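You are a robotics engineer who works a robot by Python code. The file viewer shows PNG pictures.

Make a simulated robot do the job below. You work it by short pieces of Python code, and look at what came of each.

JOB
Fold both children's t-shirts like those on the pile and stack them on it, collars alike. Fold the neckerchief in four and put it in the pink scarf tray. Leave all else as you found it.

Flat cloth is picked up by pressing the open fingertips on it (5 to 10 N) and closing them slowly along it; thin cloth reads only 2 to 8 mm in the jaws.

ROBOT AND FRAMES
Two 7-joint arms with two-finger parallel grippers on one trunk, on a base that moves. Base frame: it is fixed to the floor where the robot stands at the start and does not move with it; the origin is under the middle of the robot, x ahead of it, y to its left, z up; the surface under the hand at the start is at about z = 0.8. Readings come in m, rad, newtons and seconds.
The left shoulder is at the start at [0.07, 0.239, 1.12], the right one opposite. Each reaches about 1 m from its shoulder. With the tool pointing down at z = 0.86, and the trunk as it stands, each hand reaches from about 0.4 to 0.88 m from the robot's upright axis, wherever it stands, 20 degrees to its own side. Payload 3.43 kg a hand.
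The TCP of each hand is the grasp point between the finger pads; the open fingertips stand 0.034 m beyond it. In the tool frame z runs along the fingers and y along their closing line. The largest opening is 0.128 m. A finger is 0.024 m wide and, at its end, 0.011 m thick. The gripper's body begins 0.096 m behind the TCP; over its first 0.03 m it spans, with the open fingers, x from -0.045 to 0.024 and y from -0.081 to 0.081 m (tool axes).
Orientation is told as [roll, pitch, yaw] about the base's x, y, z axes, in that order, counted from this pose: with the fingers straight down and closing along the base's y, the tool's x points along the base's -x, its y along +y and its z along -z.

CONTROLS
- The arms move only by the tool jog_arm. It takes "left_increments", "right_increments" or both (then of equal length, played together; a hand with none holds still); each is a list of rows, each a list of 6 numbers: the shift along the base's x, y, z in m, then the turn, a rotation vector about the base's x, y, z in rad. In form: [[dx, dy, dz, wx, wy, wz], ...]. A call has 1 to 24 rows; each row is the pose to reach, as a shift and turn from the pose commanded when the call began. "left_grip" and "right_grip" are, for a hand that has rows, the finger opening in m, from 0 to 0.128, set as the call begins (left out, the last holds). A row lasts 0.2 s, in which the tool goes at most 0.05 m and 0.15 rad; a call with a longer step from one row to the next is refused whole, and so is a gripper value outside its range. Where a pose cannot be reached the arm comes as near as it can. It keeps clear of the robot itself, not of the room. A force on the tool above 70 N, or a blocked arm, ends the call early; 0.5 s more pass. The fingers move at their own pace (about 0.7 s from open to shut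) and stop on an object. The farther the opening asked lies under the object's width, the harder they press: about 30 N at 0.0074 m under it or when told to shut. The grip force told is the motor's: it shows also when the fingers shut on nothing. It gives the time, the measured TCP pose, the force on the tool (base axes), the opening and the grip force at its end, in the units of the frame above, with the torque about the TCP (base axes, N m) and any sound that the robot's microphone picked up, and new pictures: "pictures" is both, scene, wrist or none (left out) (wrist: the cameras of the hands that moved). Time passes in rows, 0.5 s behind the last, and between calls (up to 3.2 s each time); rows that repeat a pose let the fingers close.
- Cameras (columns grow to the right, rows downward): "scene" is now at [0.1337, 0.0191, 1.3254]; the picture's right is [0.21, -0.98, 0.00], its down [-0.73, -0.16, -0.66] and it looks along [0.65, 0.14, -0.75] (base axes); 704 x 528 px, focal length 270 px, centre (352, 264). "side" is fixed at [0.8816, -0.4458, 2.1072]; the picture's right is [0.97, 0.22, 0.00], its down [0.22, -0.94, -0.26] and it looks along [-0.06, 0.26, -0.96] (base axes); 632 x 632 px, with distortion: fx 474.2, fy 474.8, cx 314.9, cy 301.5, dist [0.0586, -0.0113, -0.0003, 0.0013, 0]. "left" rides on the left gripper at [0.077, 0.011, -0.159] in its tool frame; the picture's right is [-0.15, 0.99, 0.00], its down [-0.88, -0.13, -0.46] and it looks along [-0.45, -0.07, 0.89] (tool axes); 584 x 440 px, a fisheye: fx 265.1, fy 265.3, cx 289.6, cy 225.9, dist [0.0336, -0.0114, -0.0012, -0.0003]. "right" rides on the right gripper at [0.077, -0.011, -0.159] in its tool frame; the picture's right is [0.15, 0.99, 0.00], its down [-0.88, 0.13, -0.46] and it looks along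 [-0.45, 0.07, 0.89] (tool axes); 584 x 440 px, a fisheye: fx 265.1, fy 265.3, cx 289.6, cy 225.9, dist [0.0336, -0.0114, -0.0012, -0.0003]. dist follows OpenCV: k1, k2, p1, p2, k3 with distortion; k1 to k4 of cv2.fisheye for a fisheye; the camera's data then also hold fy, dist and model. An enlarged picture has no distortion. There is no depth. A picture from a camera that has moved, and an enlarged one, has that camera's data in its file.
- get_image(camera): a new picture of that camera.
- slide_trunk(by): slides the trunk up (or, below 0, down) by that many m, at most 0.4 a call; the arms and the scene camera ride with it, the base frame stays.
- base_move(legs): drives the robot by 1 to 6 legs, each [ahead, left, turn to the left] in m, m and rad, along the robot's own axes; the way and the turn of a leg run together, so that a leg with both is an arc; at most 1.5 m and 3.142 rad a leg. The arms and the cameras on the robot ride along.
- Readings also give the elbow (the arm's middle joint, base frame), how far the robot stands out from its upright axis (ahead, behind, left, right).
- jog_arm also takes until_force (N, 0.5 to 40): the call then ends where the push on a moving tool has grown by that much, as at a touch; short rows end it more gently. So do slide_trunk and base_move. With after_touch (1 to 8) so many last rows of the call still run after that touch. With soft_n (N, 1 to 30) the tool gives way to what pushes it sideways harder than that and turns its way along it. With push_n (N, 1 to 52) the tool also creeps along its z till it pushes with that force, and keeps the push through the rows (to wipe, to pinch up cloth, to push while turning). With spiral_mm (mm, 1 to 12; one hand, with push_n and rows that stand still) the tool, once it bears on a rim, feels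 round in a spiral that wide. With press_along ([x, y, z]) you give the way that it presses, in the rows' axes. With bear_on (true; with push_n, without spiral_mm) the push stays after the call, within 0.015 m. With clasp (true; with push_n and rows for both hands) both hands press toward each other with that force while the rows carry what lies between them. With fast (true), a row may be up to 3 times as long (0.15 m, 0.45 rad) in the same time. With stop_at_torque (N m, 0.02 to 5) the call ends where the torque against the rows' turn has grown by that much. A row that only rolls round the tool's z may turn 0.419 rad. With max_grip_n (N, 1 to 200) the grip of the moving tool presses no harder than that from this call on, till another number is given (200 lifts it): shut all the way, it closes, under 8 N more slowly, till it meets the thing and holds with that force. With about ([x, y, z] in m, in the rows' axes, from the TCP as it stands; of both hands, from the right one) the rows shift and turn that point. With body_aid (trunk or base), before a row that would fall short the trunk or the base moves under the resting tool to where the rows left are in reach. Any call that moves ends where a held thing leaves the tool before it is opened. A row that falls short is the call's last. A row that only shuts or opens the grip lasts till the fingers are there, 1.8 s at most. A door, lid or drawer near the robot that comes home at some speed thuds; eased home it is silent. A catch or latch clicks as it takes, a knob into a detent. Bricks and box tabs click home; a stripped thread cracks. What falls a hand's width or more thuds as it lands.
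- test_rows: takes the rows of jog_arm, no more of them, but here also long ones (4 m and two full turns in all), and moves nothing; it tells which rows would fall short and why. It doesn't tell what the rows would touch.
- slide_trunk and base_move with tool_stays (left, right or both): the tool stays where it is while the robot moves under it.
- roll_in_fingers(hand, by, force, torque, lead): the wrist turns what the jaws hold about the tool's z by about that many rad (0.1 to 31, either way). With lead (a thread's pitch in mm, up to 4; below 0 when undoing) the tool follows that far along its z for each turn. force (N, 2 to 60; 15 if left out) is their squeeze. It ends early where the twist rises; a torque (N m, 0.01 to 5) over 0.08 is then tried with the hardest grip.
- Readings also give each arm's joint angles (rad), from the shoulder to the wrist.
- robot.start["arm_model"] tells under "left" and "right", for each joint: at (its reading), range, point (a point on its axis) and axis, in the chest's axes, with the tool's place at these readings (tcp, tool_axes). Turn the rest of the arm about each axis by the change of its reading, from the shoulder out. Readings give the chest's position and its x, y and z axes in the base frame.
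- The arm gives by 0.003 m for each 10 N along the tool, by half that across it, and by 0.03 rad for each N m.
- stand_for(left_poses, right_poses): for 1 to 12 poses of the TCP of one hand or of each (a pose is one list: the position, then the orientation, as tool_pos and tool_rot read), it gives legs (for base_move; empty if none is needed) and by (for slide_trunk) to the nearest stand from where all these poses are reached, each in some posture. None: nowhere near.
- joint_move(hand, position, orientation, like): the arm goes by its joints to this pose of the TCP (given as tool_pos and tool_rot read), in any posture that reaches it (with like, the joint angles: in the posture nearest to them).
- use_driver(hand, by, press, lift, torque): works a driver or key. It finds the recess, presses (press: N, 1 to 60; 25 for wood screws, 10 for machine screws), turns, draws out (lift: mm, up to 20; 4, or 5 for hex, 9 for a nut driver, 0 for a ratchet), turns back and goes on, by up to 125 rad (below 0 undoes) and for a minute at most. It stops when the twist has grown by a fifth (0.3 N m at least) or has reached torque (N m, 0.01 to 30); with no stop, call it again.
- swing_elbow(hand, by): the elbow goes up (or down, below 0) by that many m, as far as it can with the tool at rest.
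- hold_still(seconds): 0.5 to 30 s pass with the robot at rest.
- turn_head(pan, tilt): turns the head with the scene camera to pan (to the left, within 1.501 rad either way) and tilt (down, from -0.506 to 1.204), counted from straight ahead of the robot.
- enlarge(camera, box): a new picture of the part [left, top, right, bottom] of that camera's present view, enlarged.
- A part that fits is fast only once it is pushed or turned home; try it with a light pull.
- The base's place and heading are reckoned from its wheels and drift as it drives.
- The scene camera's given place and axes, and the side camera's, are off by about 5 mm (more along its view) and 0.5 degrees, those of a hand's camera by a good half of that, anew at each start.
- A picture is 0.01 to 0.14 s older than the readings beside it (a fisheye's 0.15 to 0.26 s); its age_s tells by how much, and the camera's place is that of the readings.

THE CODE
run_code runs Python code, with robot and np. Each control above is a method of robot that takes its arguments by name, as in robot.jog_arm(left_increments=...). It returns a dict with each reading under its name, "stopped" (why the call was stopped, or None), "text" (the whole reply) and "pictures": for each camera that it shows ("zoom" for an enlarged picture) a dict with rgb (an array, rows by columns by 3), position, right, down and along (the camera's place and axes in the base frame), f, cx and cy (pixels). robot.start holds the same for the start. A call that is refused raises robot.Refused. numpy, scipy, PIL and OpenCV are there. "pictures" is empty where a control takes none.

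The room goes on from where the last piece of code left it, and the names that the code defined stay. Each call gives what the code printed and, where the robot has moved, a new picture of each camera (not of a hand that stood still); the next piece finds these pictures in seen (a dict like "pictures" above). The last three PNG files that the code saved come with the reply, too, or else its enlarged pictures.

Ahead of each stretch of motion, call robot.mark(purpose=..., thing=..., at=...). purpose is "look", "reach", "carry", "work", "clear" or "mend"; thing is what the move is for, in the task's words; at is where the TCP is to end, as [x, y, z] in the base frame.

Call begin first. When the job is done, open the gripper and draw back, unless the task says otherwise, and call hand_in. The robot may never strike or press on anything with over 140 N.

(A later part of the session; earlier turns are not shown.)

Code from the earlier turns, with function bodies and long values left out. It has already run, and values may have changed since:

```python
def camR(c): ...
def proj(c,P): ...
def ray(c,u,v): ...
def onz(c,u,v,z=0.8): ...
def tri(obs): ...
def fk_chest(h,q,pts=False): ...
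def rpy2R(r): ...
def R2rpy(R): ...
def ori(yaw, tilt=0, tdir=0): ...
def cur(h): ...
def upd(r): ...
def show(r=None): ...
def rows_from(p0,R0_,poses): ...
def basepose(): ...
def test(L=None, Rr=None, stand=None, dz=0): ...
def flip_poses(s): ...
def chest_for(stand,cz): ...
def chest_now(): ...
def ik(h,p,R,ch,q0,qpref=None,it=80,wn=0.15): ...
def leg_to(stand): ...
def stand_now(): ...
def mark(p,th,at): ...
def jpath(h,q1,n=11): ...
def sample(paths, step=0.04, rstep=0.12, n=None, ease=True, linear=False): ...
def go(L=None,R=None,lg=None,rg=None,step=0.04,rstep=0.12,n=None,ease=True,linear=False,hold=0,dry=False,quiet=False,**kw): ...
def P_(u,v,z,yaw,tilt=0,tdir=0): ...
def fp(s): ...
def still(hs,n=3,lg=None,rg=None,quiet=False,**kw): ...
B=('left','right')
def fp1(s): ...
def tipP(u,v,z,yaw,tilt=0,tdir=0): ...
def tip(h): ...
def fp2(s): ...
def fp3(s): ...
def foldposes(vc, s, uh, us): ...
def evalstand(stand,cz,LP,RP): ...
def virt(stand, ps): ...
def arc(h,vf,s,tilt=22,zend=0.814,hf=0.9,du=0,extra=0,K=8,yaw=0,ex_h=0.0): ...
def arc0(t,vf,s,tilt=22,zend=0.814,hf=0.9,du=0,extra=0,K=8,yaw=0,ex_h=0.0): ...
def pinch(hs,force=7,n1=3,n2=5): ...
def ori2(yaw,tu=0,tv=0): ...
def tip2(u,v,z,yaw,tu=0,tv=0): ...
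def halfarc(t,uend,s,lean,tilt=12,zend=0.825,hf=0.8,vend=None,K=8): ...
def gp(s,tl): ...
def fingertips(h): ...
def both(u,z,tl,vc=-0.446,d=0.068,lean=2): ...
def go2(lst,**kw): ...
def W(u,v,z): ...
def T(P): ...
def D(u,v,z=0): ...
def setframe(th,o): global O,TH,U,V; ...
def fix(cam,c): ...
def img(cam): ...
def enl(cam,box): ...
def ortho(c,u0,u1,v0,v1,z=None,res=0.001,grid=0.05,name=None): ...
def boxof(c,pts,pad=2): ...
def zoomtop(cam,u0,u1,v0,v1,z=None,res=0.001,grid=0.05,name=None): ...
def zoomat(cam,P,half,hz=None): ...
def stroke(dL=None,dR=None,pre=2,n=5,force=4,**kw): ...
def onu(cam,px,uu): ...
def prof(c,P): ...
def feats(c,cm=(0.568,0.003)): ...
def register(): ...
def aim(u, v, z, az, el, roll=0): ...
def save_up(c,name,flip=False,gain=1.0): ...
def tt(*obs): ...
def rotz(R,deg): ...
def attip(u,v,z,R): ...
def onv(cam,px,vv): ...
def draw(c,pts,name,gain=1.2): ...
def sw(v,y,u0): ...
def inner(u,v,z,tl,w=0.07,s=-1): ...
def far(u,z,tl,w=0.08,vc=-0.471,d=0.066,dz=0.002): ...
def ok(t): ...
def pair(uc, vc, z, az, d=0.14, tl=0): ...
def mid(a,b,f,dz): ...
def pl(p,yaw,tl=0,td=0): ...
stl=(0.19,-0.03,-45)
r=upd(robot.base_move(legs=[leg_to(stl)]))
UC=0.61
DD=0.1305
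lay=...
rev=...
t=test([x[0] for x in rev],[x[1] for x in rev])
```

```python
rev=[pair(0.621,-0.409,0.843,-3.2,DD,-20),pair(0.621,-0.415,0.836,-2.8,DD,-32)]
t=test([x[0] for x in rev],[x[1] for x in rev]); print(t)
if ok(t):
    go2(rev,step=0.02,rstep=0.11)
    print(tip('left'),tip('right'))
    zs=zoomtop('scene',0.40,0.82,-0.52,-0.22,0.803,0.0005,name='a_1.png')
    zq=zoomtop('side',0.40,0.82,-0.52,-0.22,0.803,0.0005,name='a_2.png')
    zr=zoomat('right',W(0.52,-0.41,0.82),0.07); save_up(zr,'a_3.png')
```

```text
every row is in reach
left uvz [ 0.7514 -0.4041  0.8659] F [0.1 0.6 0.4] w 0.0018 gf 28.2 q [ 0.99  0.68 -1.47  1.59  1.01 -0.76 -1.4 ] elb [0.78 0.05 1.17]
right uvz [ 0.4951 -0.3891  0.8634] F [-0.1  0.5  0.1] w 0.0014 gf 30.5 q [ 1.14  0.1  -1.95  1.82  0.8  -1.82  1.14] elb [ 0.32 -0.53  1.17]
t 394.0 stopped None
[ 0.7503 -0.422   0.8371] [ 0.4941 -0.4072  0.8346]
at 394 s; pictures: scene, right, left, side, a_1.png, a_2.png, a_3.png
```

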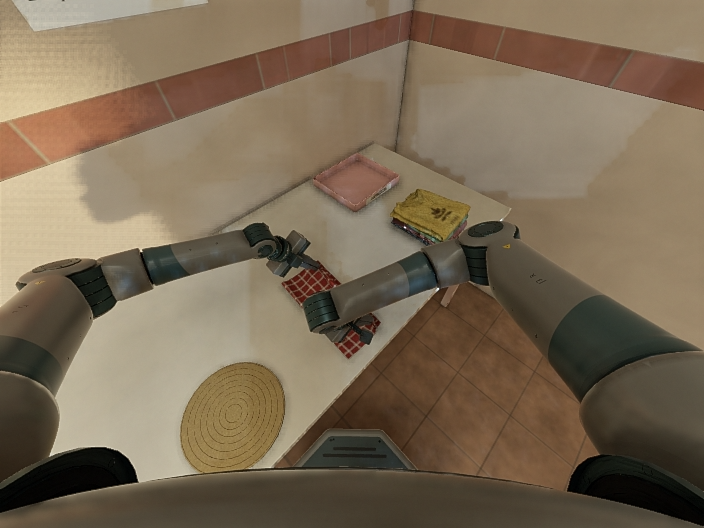

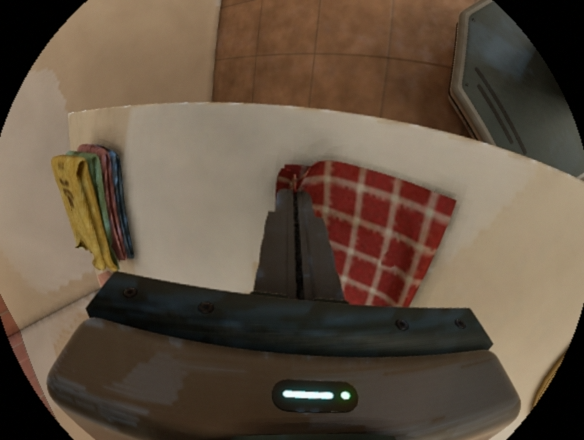

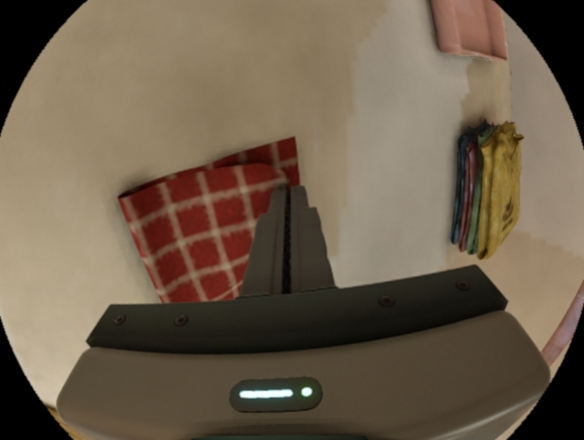

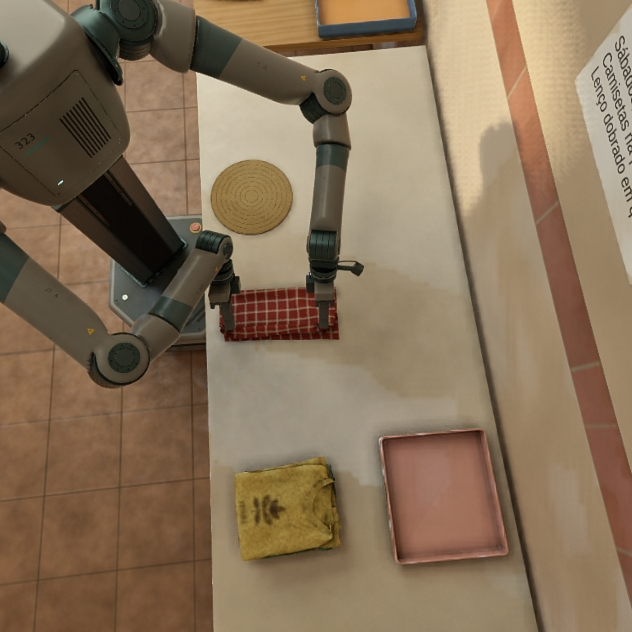

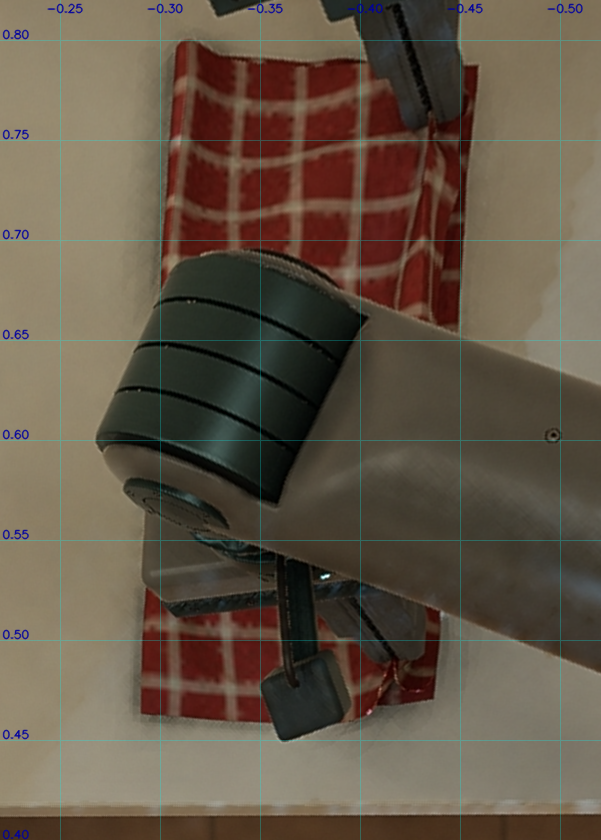

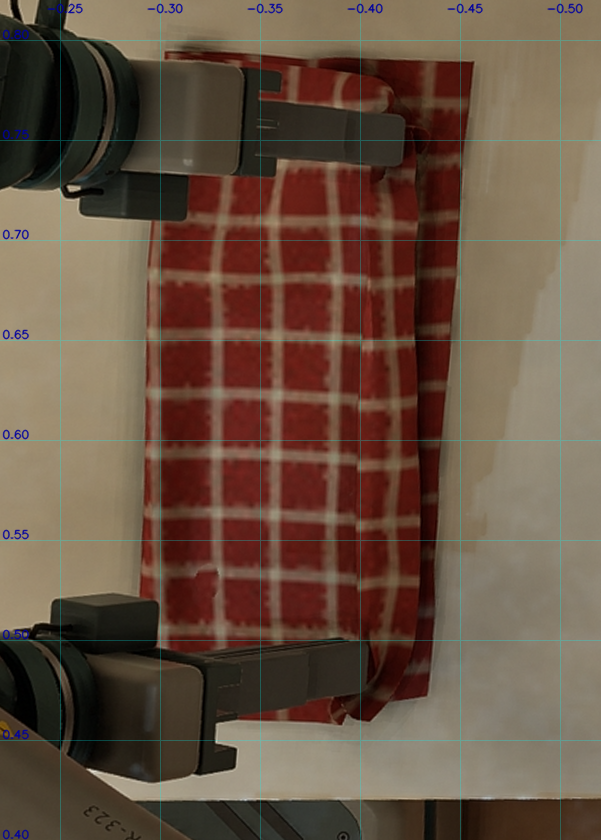

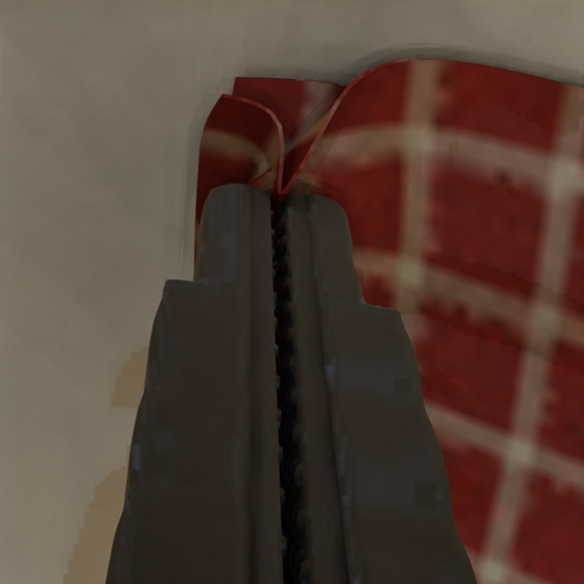

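```python
rev=[pair(0.621,-0.413,0.822,-2.2,DD,-22),pair(0.621,-0.410,0.811,-2.0,DD,-10),pair(0.621,-0.410,0.8055,-2.0,DD,0)]
t=test([x[0] for x in rev],[x[1] for x in rev]); print(t)
if ok(t):
    go2(rev,step=0.012,rstep=0.11)
    print(tip('left'),tip('right'))
    zq0=zoomtop('side',0.40,0.82,-0.52,-0.22,0.803,0.0005,name='a_1.png')
    mark('clear','neckerchief, let go of the corners',cur('left')[0])
    still(B,2,lg=0.046,rg=0.046)
    zl=zoomat('left',W(0.75,-0.40,0.805),0.08); save_up(zl,'a_2.png')
    zr=zoomat('right',W(0.50,-0.40,0.805),0.08); save_up(zr,'a_3.png')
```

```text
every row is in reach
left uvz [ 0.7505 -0.4169  0.8373] F [-1.2  0.3  0.2] w 0.0019 gf 27.7 q [ 1.14  0.36 -1.59  1.2   1.24 -1.26 -1.5 ] elb [ 0.75 -0.09  1.19]
right uvz [ 0.4876 -0.4044  0.8409] F [-0.7 -0.4  2.5] w 0.0014 gf 30.0 q [ 1.11  0.38 -1.77  1.8   1.05 -1.33  0.77] elb [ 0.23 -0.6   1.17]
t 396.0 stopped None
[ 0.7505 -0.417   0.8033] [ 0.4877 -0.4042  0.8069]
left uvz [ 0.7508 -0.4172  0.8371] F [ 0.5  0.8 -0.2] w 0.0456 gf 0.1 q [ 1.14  0.36 -1.59  1.2   1.24 -1.26 -1.5 ] elb [ 0.75 -0.09  1.19]
right uvz [ 0.4875 -0.4044  0.8402] F [ 0.1 -0.1 -0.1] w 0.0459 gf 0.1 q [ 1.11  0.38 -1.77  1.8   1.05 -1.33  0.77] elb [ 0.23 -0.6   1.17]
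t 397.9 stopped None
at 398 s; pictures: scene, right, left, side, a_1.png, a_2.png, a_3.png
```

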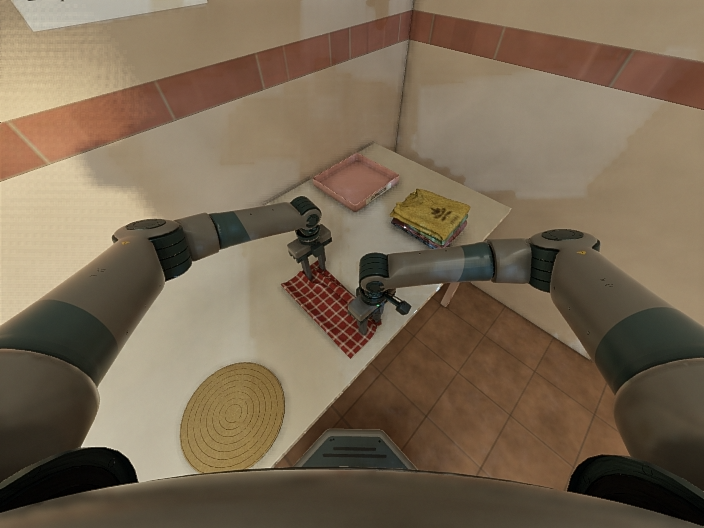

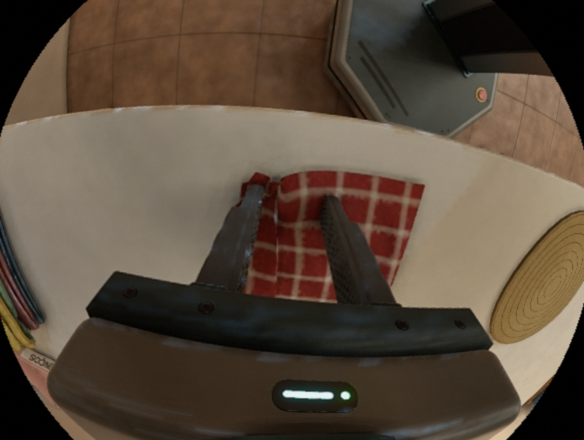

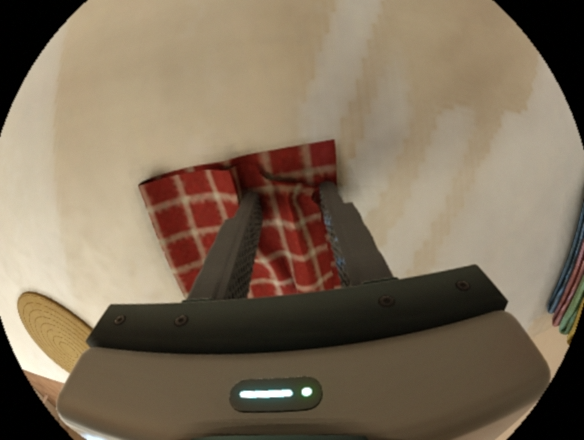

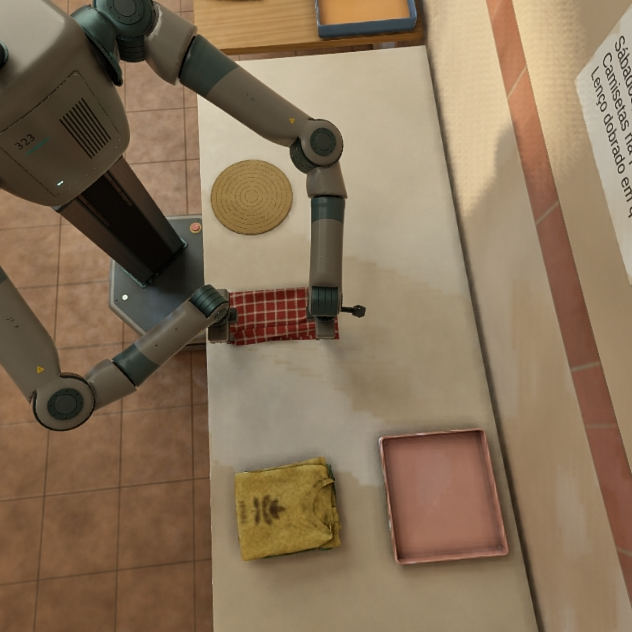

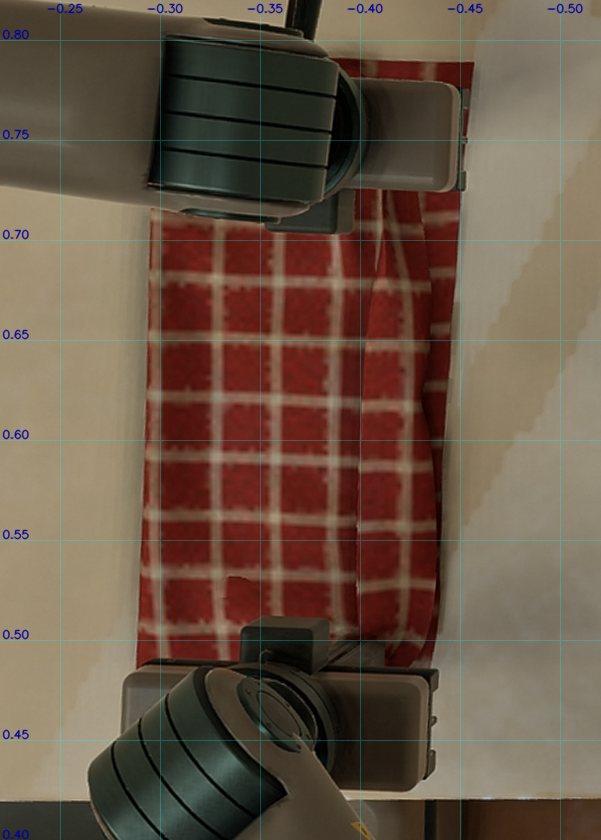

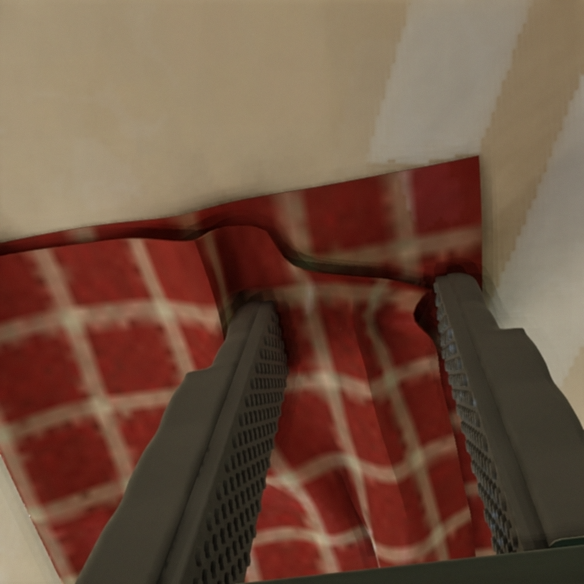

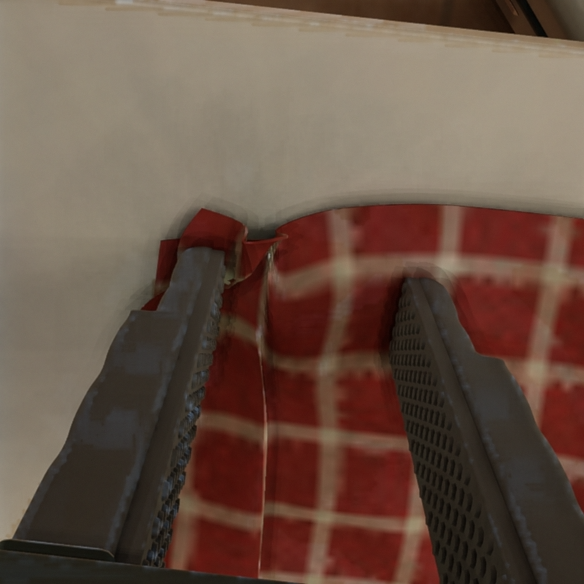

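```python
upp=[pair(0.621,-0.413,0.825,-2,DD),pair(0.621,-0.405,0.865,-2,DD,-4),pair(0.621,-0.385,0.895,-2,DD,-8)]
t=test([x[0] for x in upp],[x[1] for x in upp]); print(t)
if ok(t):
    go2(upp,step=0.025)
    zq0=zoomtop('side',0.40,0.82,-0.52,-0.22,0.803,0.0005,name='a_1.png')
    zl=zoomat('left',W(0.73,-0.39,0.805),0.10); save_up(zl,'a_2.png')
    zr=zoomat('right',W(0.52,-0.39,0.805),0.10); save_up(zr,'a_3.png')
```

```text
every row is in reach
left uvz [ 0.7512 -0.3828  0.9296] F [-0.5  0.2  0. ] w 0.0456 gf 0.2 q [ 1.22  0.58 -1.54  1.58  1.23 -1.27 -1.35] elb [ 0.8  -0.02  1.23]
right uvz [ 0.4923 -0.3747  0.9261] F [-0.1  0.1  0.6] w 0.0459 gf 0.0 q [ 1.23  0.29 -1.76  1.98  1.08 -1.57  1.  ] elb [ 0.27 -0.6   1.21]
t 399.5 stopped None
at 400 s; pictures: scene, right, left, side, a_1.png, a_2.png, a_3.png
```

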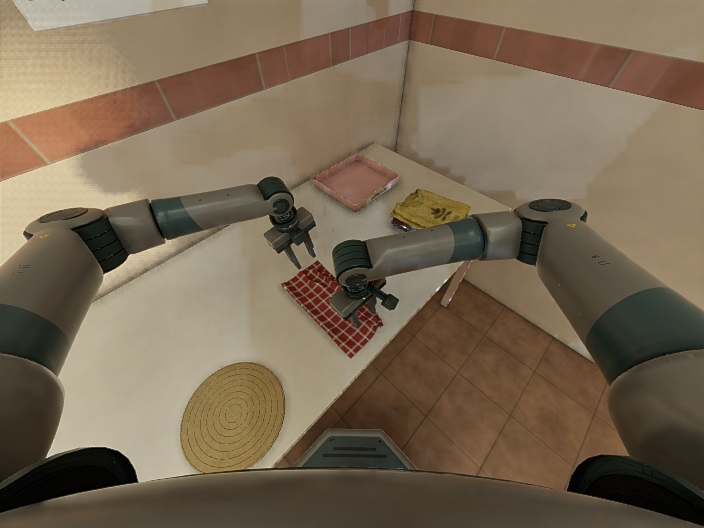

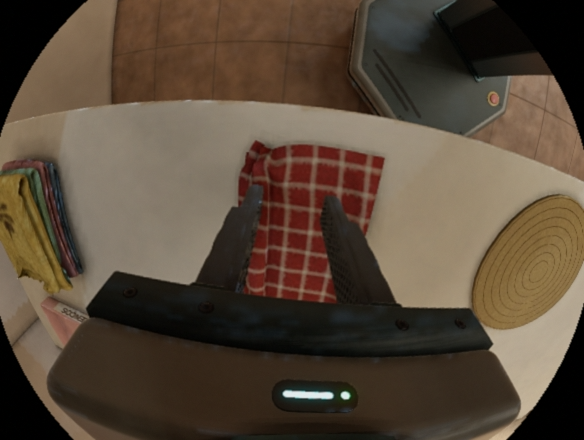

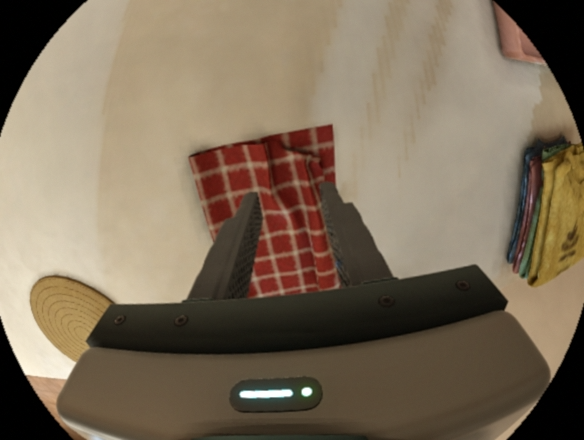

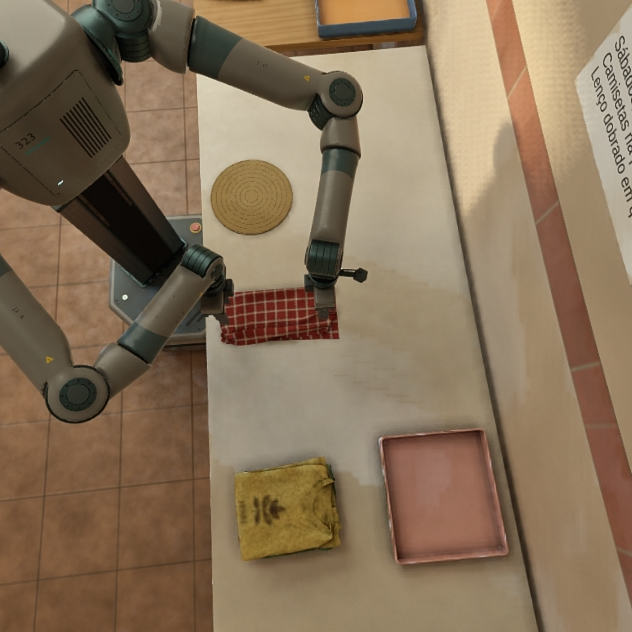

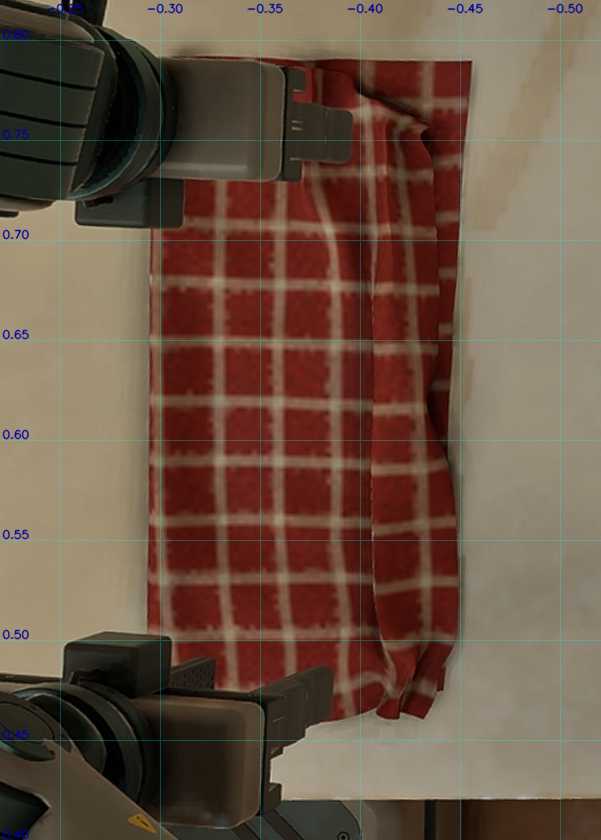

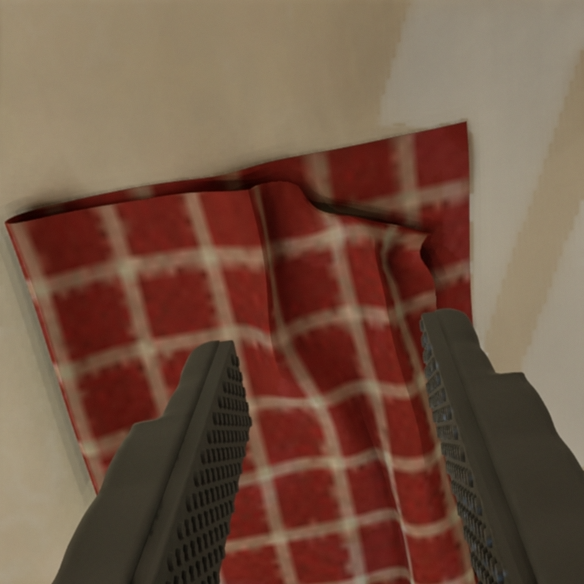

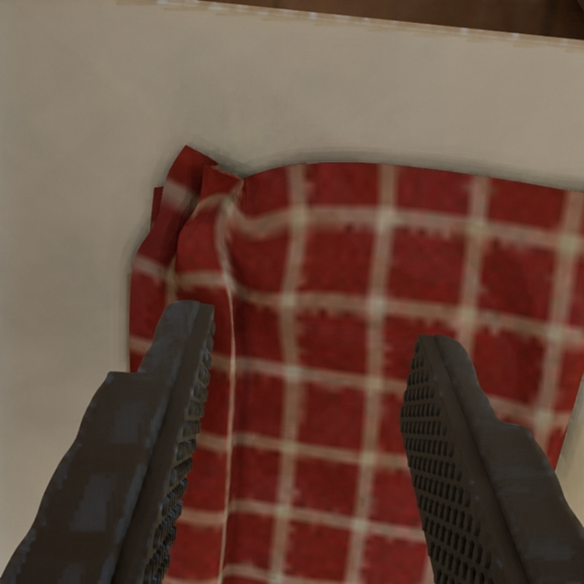

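```python
pp=[pair(0.598,-0.385,0.85,0,0.098),pair(0.594,-0.385,0.8065,0,0.089)]
t=test([x[0] for x in pp+[pair(0.504,-0.385,0.803,0,0.089)]],[x[1] for x in pp+[pair(0.504,-0.385,0.803,0,0.089)]]); print(t)
if ok(t):
    mark('reach','neckerchief strip',pp[-1][0][0])
    go2(pp,step=0.025)
    mark('work','neckerchief, flatten the ridge',pp[-1][0][0])
    still(B,3,push_n=3)
    print(tip('left'),tip('right'))
    zq0=zoomtop('side',0.40,0.82,-0.52,-0.22,0.803,0.0005,name='a_1.png')
    zl=zoomat('left',W(0.70,-0.39,0.805),0.10); save_up(zl,'a_2.png')
    zr=zoomat('right',W(0.50,-0.39,0.805),0.08); save_up(zr,'a_3.png')
```

```text
every row is in reach
left uvz [ 0.6838 -0.3856  0.8424] F [0.4 0.9 0.5] w 0.0456 gf 0.1 q [ 1.12  0.42 -1.63  1.48  1.17 -1.31 -1.22] elb [ 0.76 -0.07  1.18]
right uvz [ 0.5064 -0.3855  0.8423] F [-0.8  0.2  0.1] w 0.0459 gf 0.2 q [ 1.11  0.32 -1.76  1.78  1.05 -1.35  0.77] elb [ 0.25 -0.59  1.17]
t 401.2 stopped None
left uvz [ 0.6844 -0.3842  0.8389] F [ 0.3  0.7 -0.1] w 0.0456 gf 0.0 q [ 1.12  0.42 -1.64  1.47  1.17 -1.3  -1.23] elb [ 0.76 -0.07  1.18]
right uvz [ 0.5063 -0.3858  0.8388] F [0.2 0.1 0.4] w 0.0459 gf 0.0 q [ 1.1   0.32 -1.76  1.77  1.04 -1.35  0.77] elb [ 0.25 -0.59  1.17]
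t 402.4 stopped None
[ 0.6846 -0.3841  0.8049] [ 0.5065 -0.3858  0.8048]
at 402 s; pictures: scene, right, left, side, a_1.png, a_2.png, a_3.png
```

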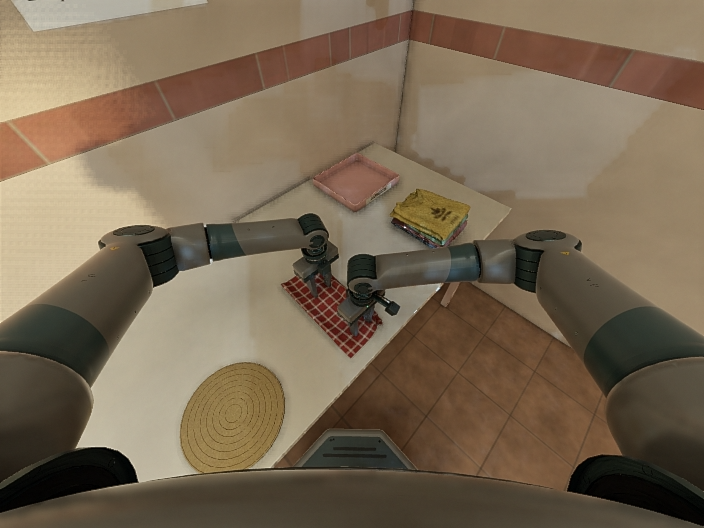

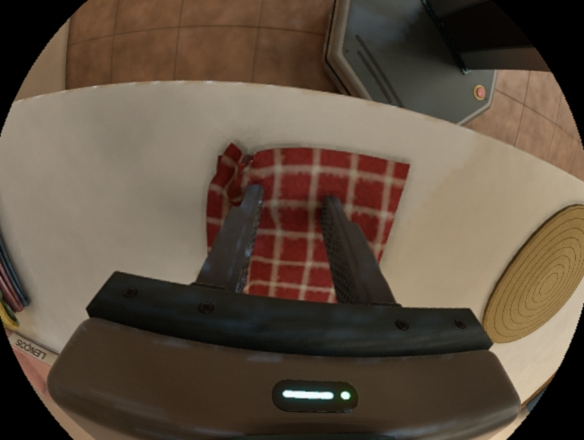

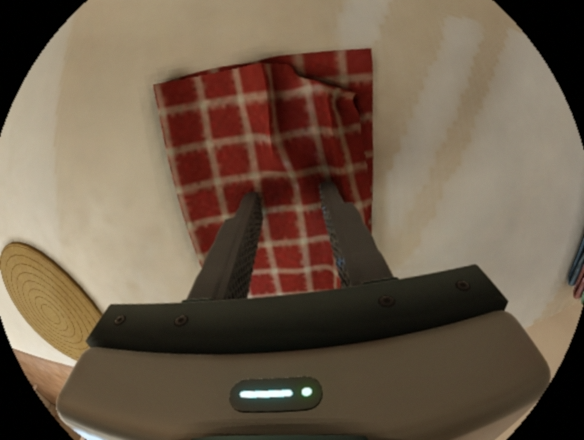

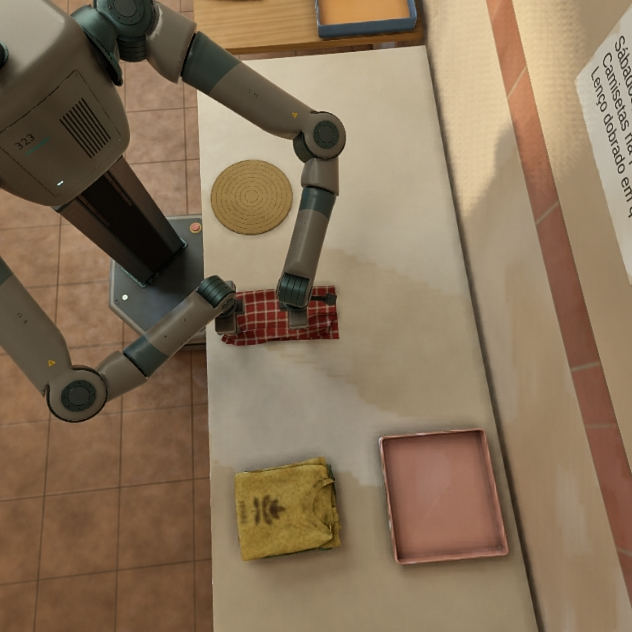

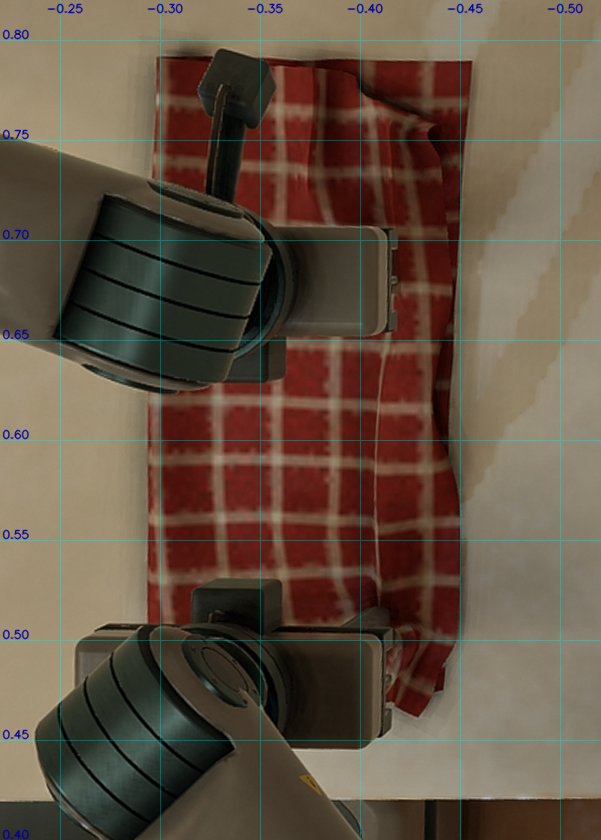

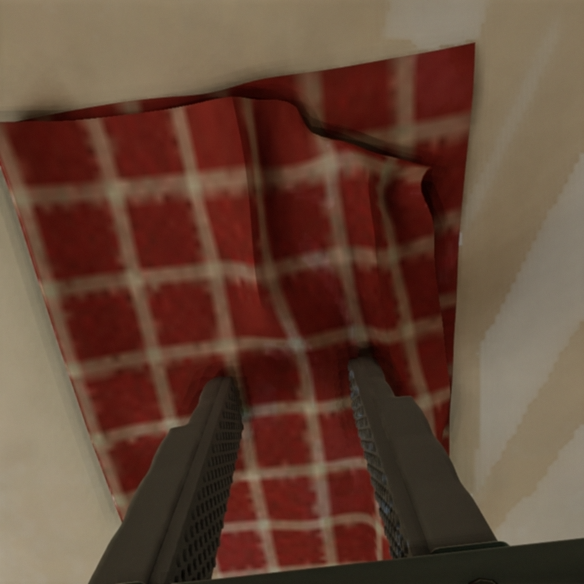

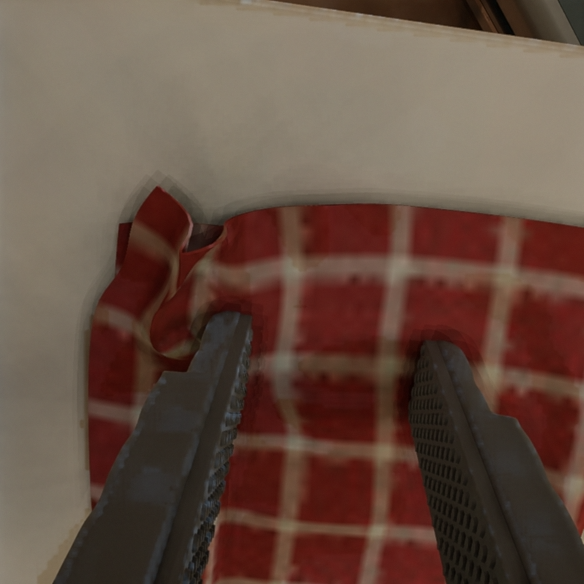

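```python
still(B,2,lg=0.098,rg=0.098,quiet=True)
zr=zoomat('right',W(0.50,-0.39,0.805),0.10); save_up(zr,'a_3.png')
zl=zoomat('left',W(0.70,-0.39,0.805),0.11); save_up(zl,'a_2.png')
zq0=zoomtop('side',0.40,0.82,-0.52,-0.22,0.803,0.0005,name='a_1.png')
print(tip('left'),tip('right'))
```

```text
[ 0.6847 -0.384   0.8048] [ 0.5064 -0.3856  0.8048]
at 408 s; pictures: scene, right, left, side, a_3.png, a_2.png, a_1.png
```

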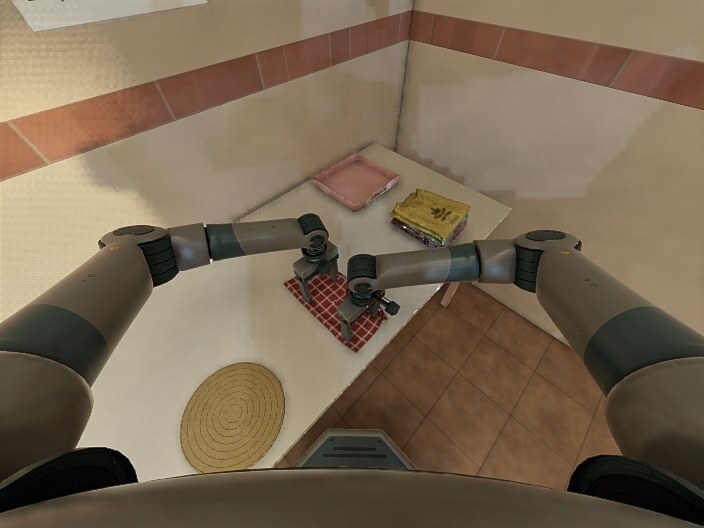

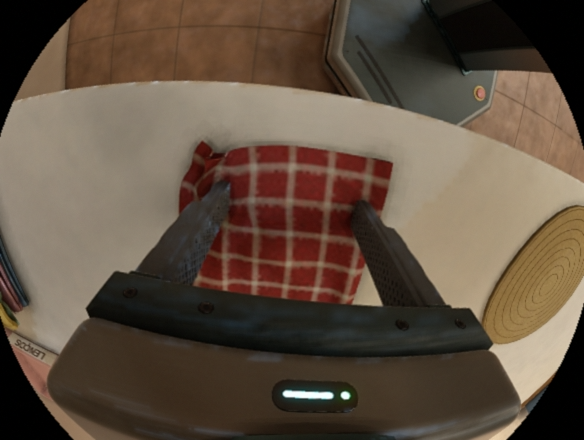

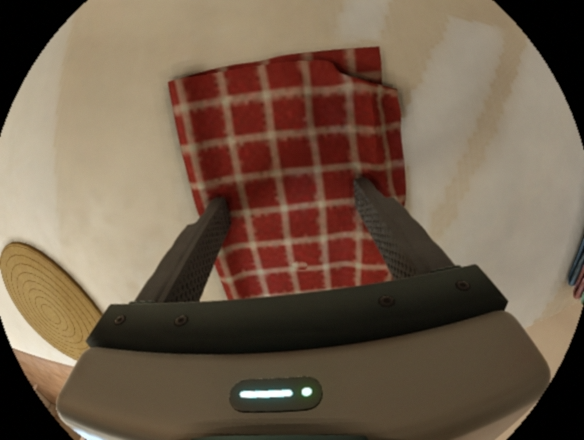

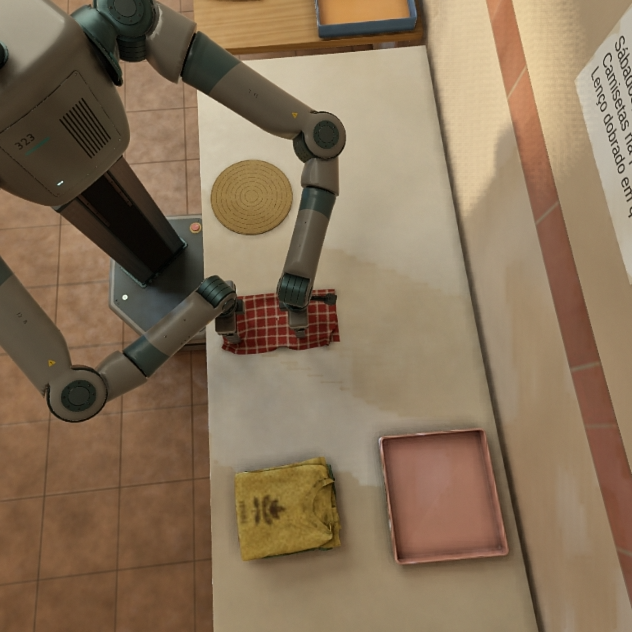

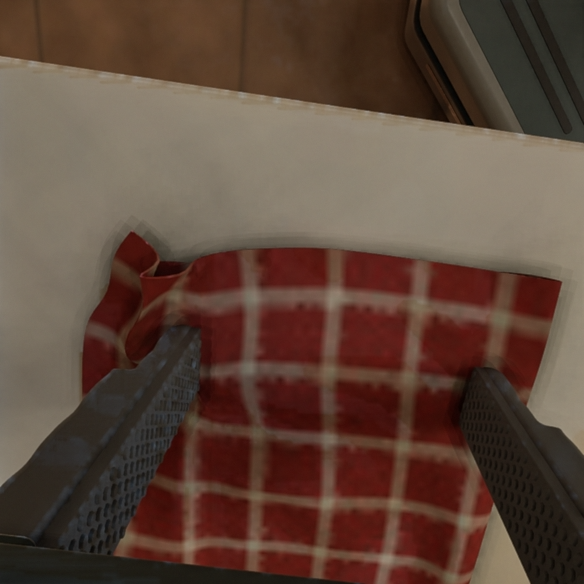

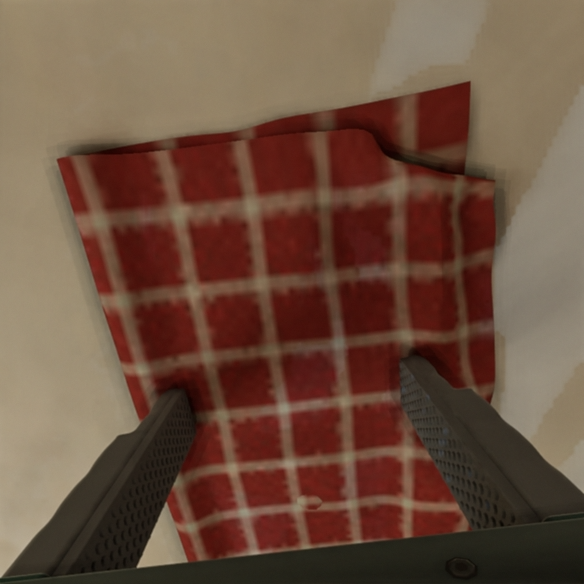

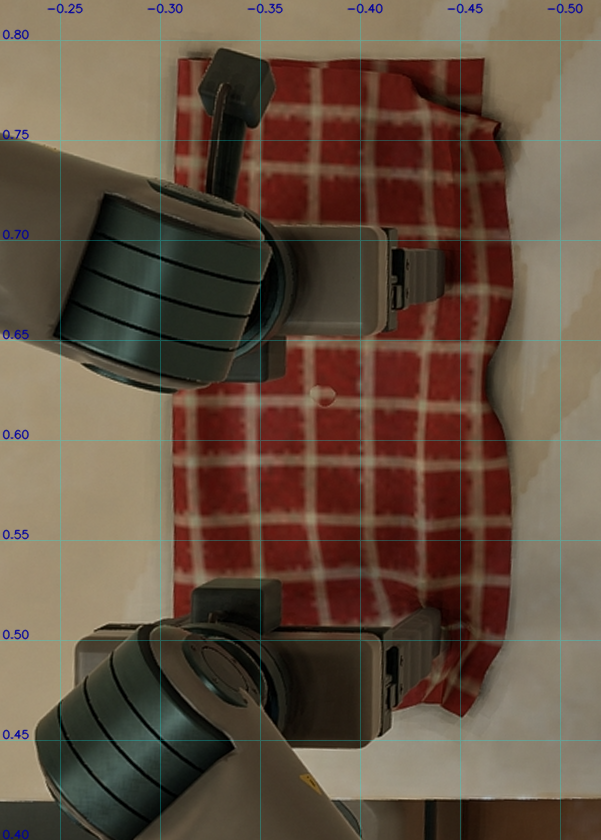

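```python
mark('work','neckerchief, slide to the table edge',cur('right')[0]+D(-0.09,0))
still(B,3,push_n=4)
print(tip('left'),tip('right'))
stroke((-0.092,0),(-0.092,0),pre=1,n=8,force=4)
print(tip('left'),tip('right'))
zr=zoomat('right',W(0.42,-0.39,0.80),0.10); save_up(zr,'a_3.png')
zl=zoomat('left',W(0.61,-0.39,0.805),0.11); save_up(zl,'a_2.png')
zq0=zoomtop('side',0.33,0.75,-0.52,-0.22,0.803,0.0005,name='a_1.png')
```

```text
left uvz [ 0.684 -0.387  0.835] F [0.1 0.2 3.3] w 0.0982 gf 0.0 q [ 1.12  0.42 -1.64  1.46  1.16 -1.29 -1.23] elb [ 0.76 -0.07  1.18]
right uvz [ 0.5066 -0.3843  0.8362] F [-0.4 -1.2  1.2] w 0.0977 gf 0.0 q [ 1.1   0.32 -1.76  1.76  1.04 -1.35  0.76] elb [ 0.25 -0.59  1.16]
t 408.8 stopped None
[ 0.6842 -0.387   0.801 ] [ 0.5068 -0.3844  0.8022]
left uvz [ 0.5939 -0.3847  0.8353] F [1.3 1.2 3.7] w 0.0983 gf 0.1 q [ 1.08  0.35 -1.66  1.61  1.08 -1.36 -1.  ] elb [ 0.74 -0.09  1.16]
right uvz [ 0.4138 -0.3852  0.8358] F [ 0.8 -0.2  4.2] w 0.0976 gf 0.1 q [ 1.05  0.48 -1.8   2.02  0.92 -1.37  0.86] elb [ 0.17 -0.61  1.16]
t 411.2 stopped None
[ 0.5942 -0.3848  0.8013] [ 0.4141 -0.3852  0.8018]
at 412 s; pictures: scene, right, left, side, a_3.png, a_2.png, a_1.png
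```

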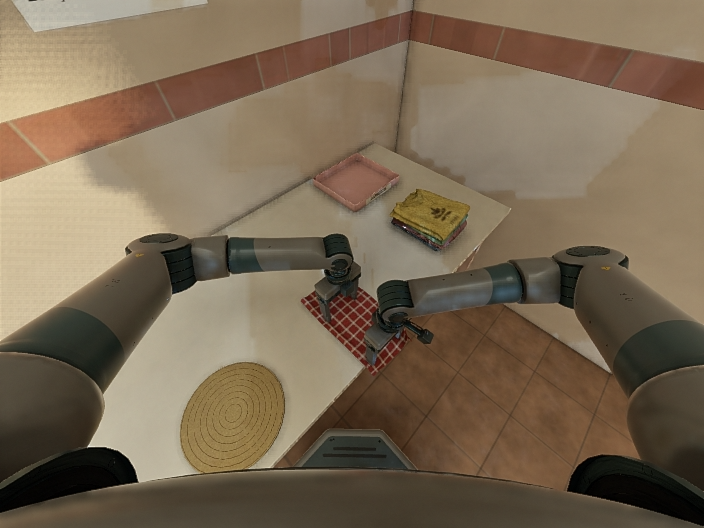

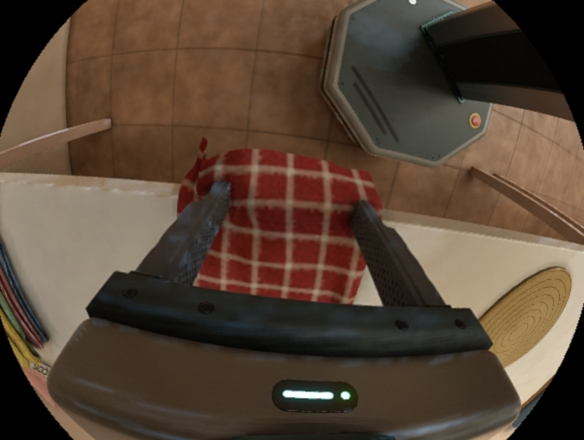

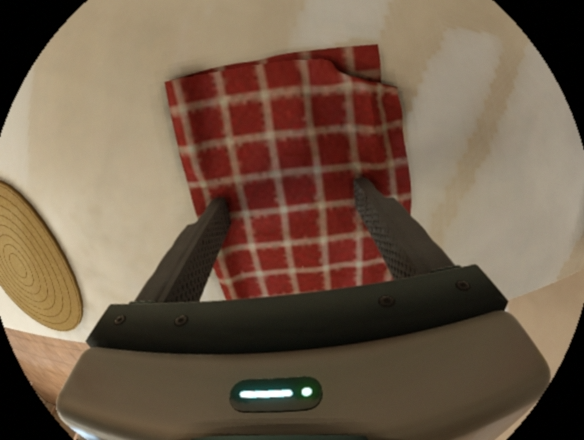

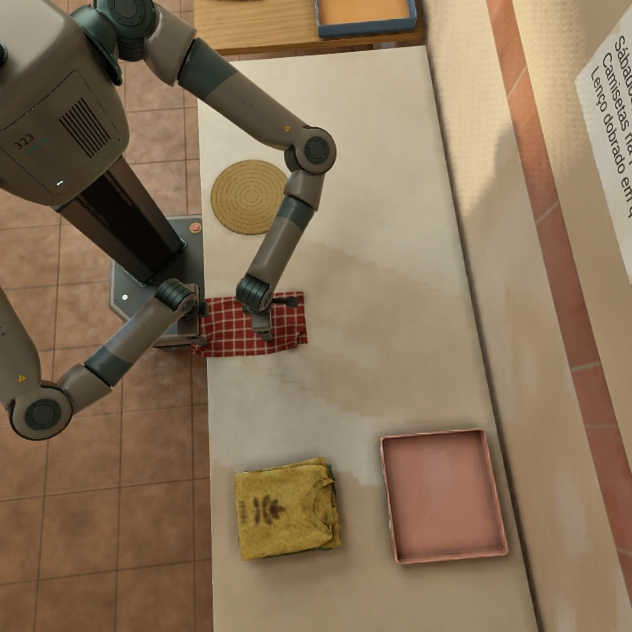

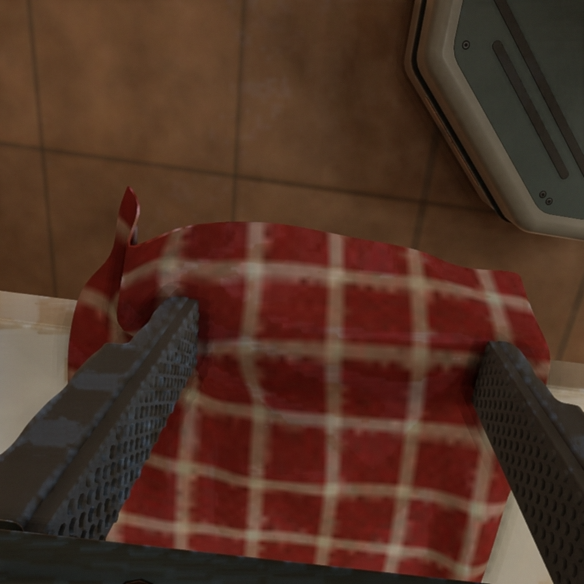

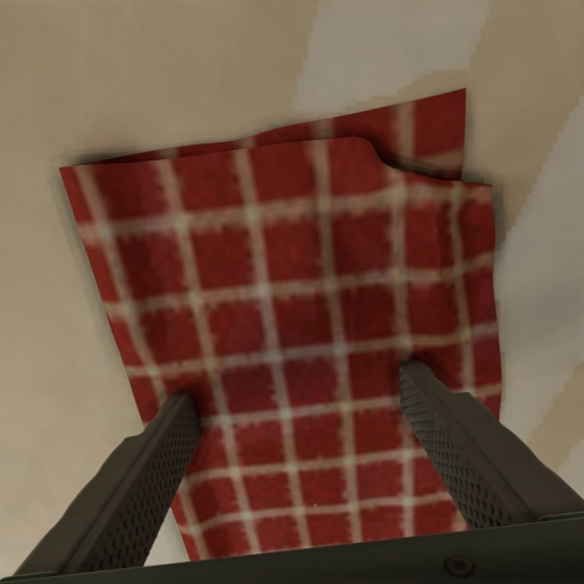

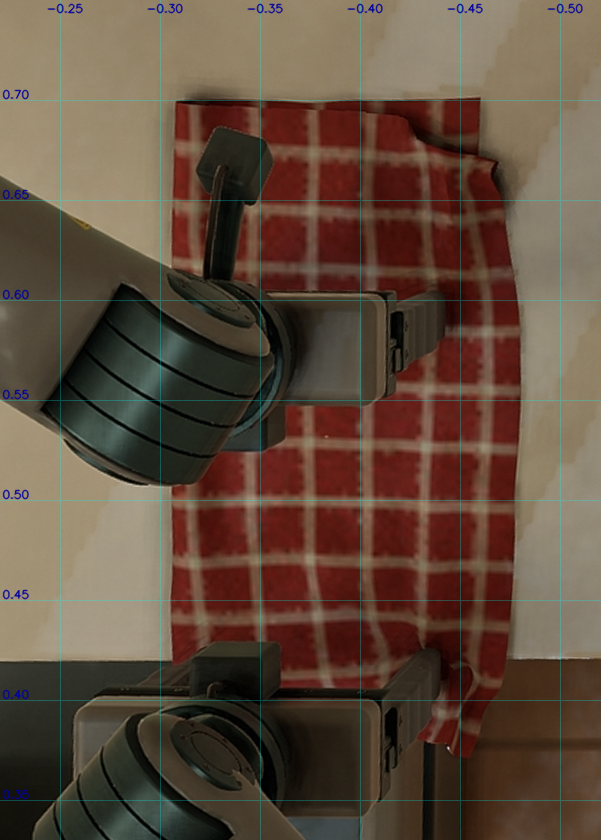

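```python
VC=-0.388
st=(-0.10,VC,0)
L=[tipP(0.594,-0.385,0.83,-178),tipP(0.585,-0.365,0.885,-160,5,-45)]
R=[tipP(0.414,-0.385,0.83,2),tipP(0.43,-0.395,0.885,20,5,-45)]
t=test(L,R); print(t)
if ok(t):
    mark('clear','neckerchief',L[-1][0])
    go(L,R,step=0.025,rstep=0.14)
    mark('reach','neckerchief, overhanging end',both(0.345,0.785,92,VC,0.064,2)[0][0])
    r=upd(robot.base_move(legs=[leg_to(st)])); show(r)
    register()
    print(tip('left'),tip('right'))
    seq=[both(0.335,0.865,45,VC,0.07,2),both(0.335,0.805,80,VC,0.066,2),both(0.35,0.788,92,VC,0.064,2)]
    t=test([x[0] for x in seq],[x[1] for x in seq]); print(t)
```

```text
every row is in reach
left uvz [ 0.5835 -0.3633  0.9184] F [-0.1 -0.3  1.6] w 0.0983 gf 0.1 q [ 1.12  0.42 -1.56  1.89  1.04 -1.52 -0.52] elb [ 0.76 -0.07  1.18]
right uvz [ 0.4258 -0.3914  0.9178] F [-0.1  0.2  0.4] w 0.0976 gf 0.0 q [ 1.23  0.48 -1.82  2.16  1.01 -1.44  0.64] elb [ 0.2  -0.63  1.22]
t 413.8 stopped None
left uvz [ 0.4203 -0.324   0.9176] F [0.2 0.  0.5] w 0.0983 gf 0.1 q [ 1.12  0.42 -1.56  1.89  1.04 -1.52 -0.52] elb [0.34 0.   1.18]
right uvz [ 0.3333 -0.4565  0.918 ] F [0.1 0.7 0.6] w 0.0976 gf 0.0 q [ 1.23  0.48 -1.82  2.17  1.   -1.44  0.64] elb [ 0.35 -0.79  1.22]
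t 416.7 stopped None
fit (array([ 0.4026, -0.0046]), 54, array([0.569 , 0.0025]), 38) dTH -4.05 O [0.0245 0.0143 0.    ] stand (np.float64(-0.0977), np.float64(-0.3745), np.float64(0.43))
[ 0.4207 -0.3144  0.8837] [ 0.335  -0.4477  0.8841]
every row is in reach
at 417 s; pictures: scene, right, left, side
```

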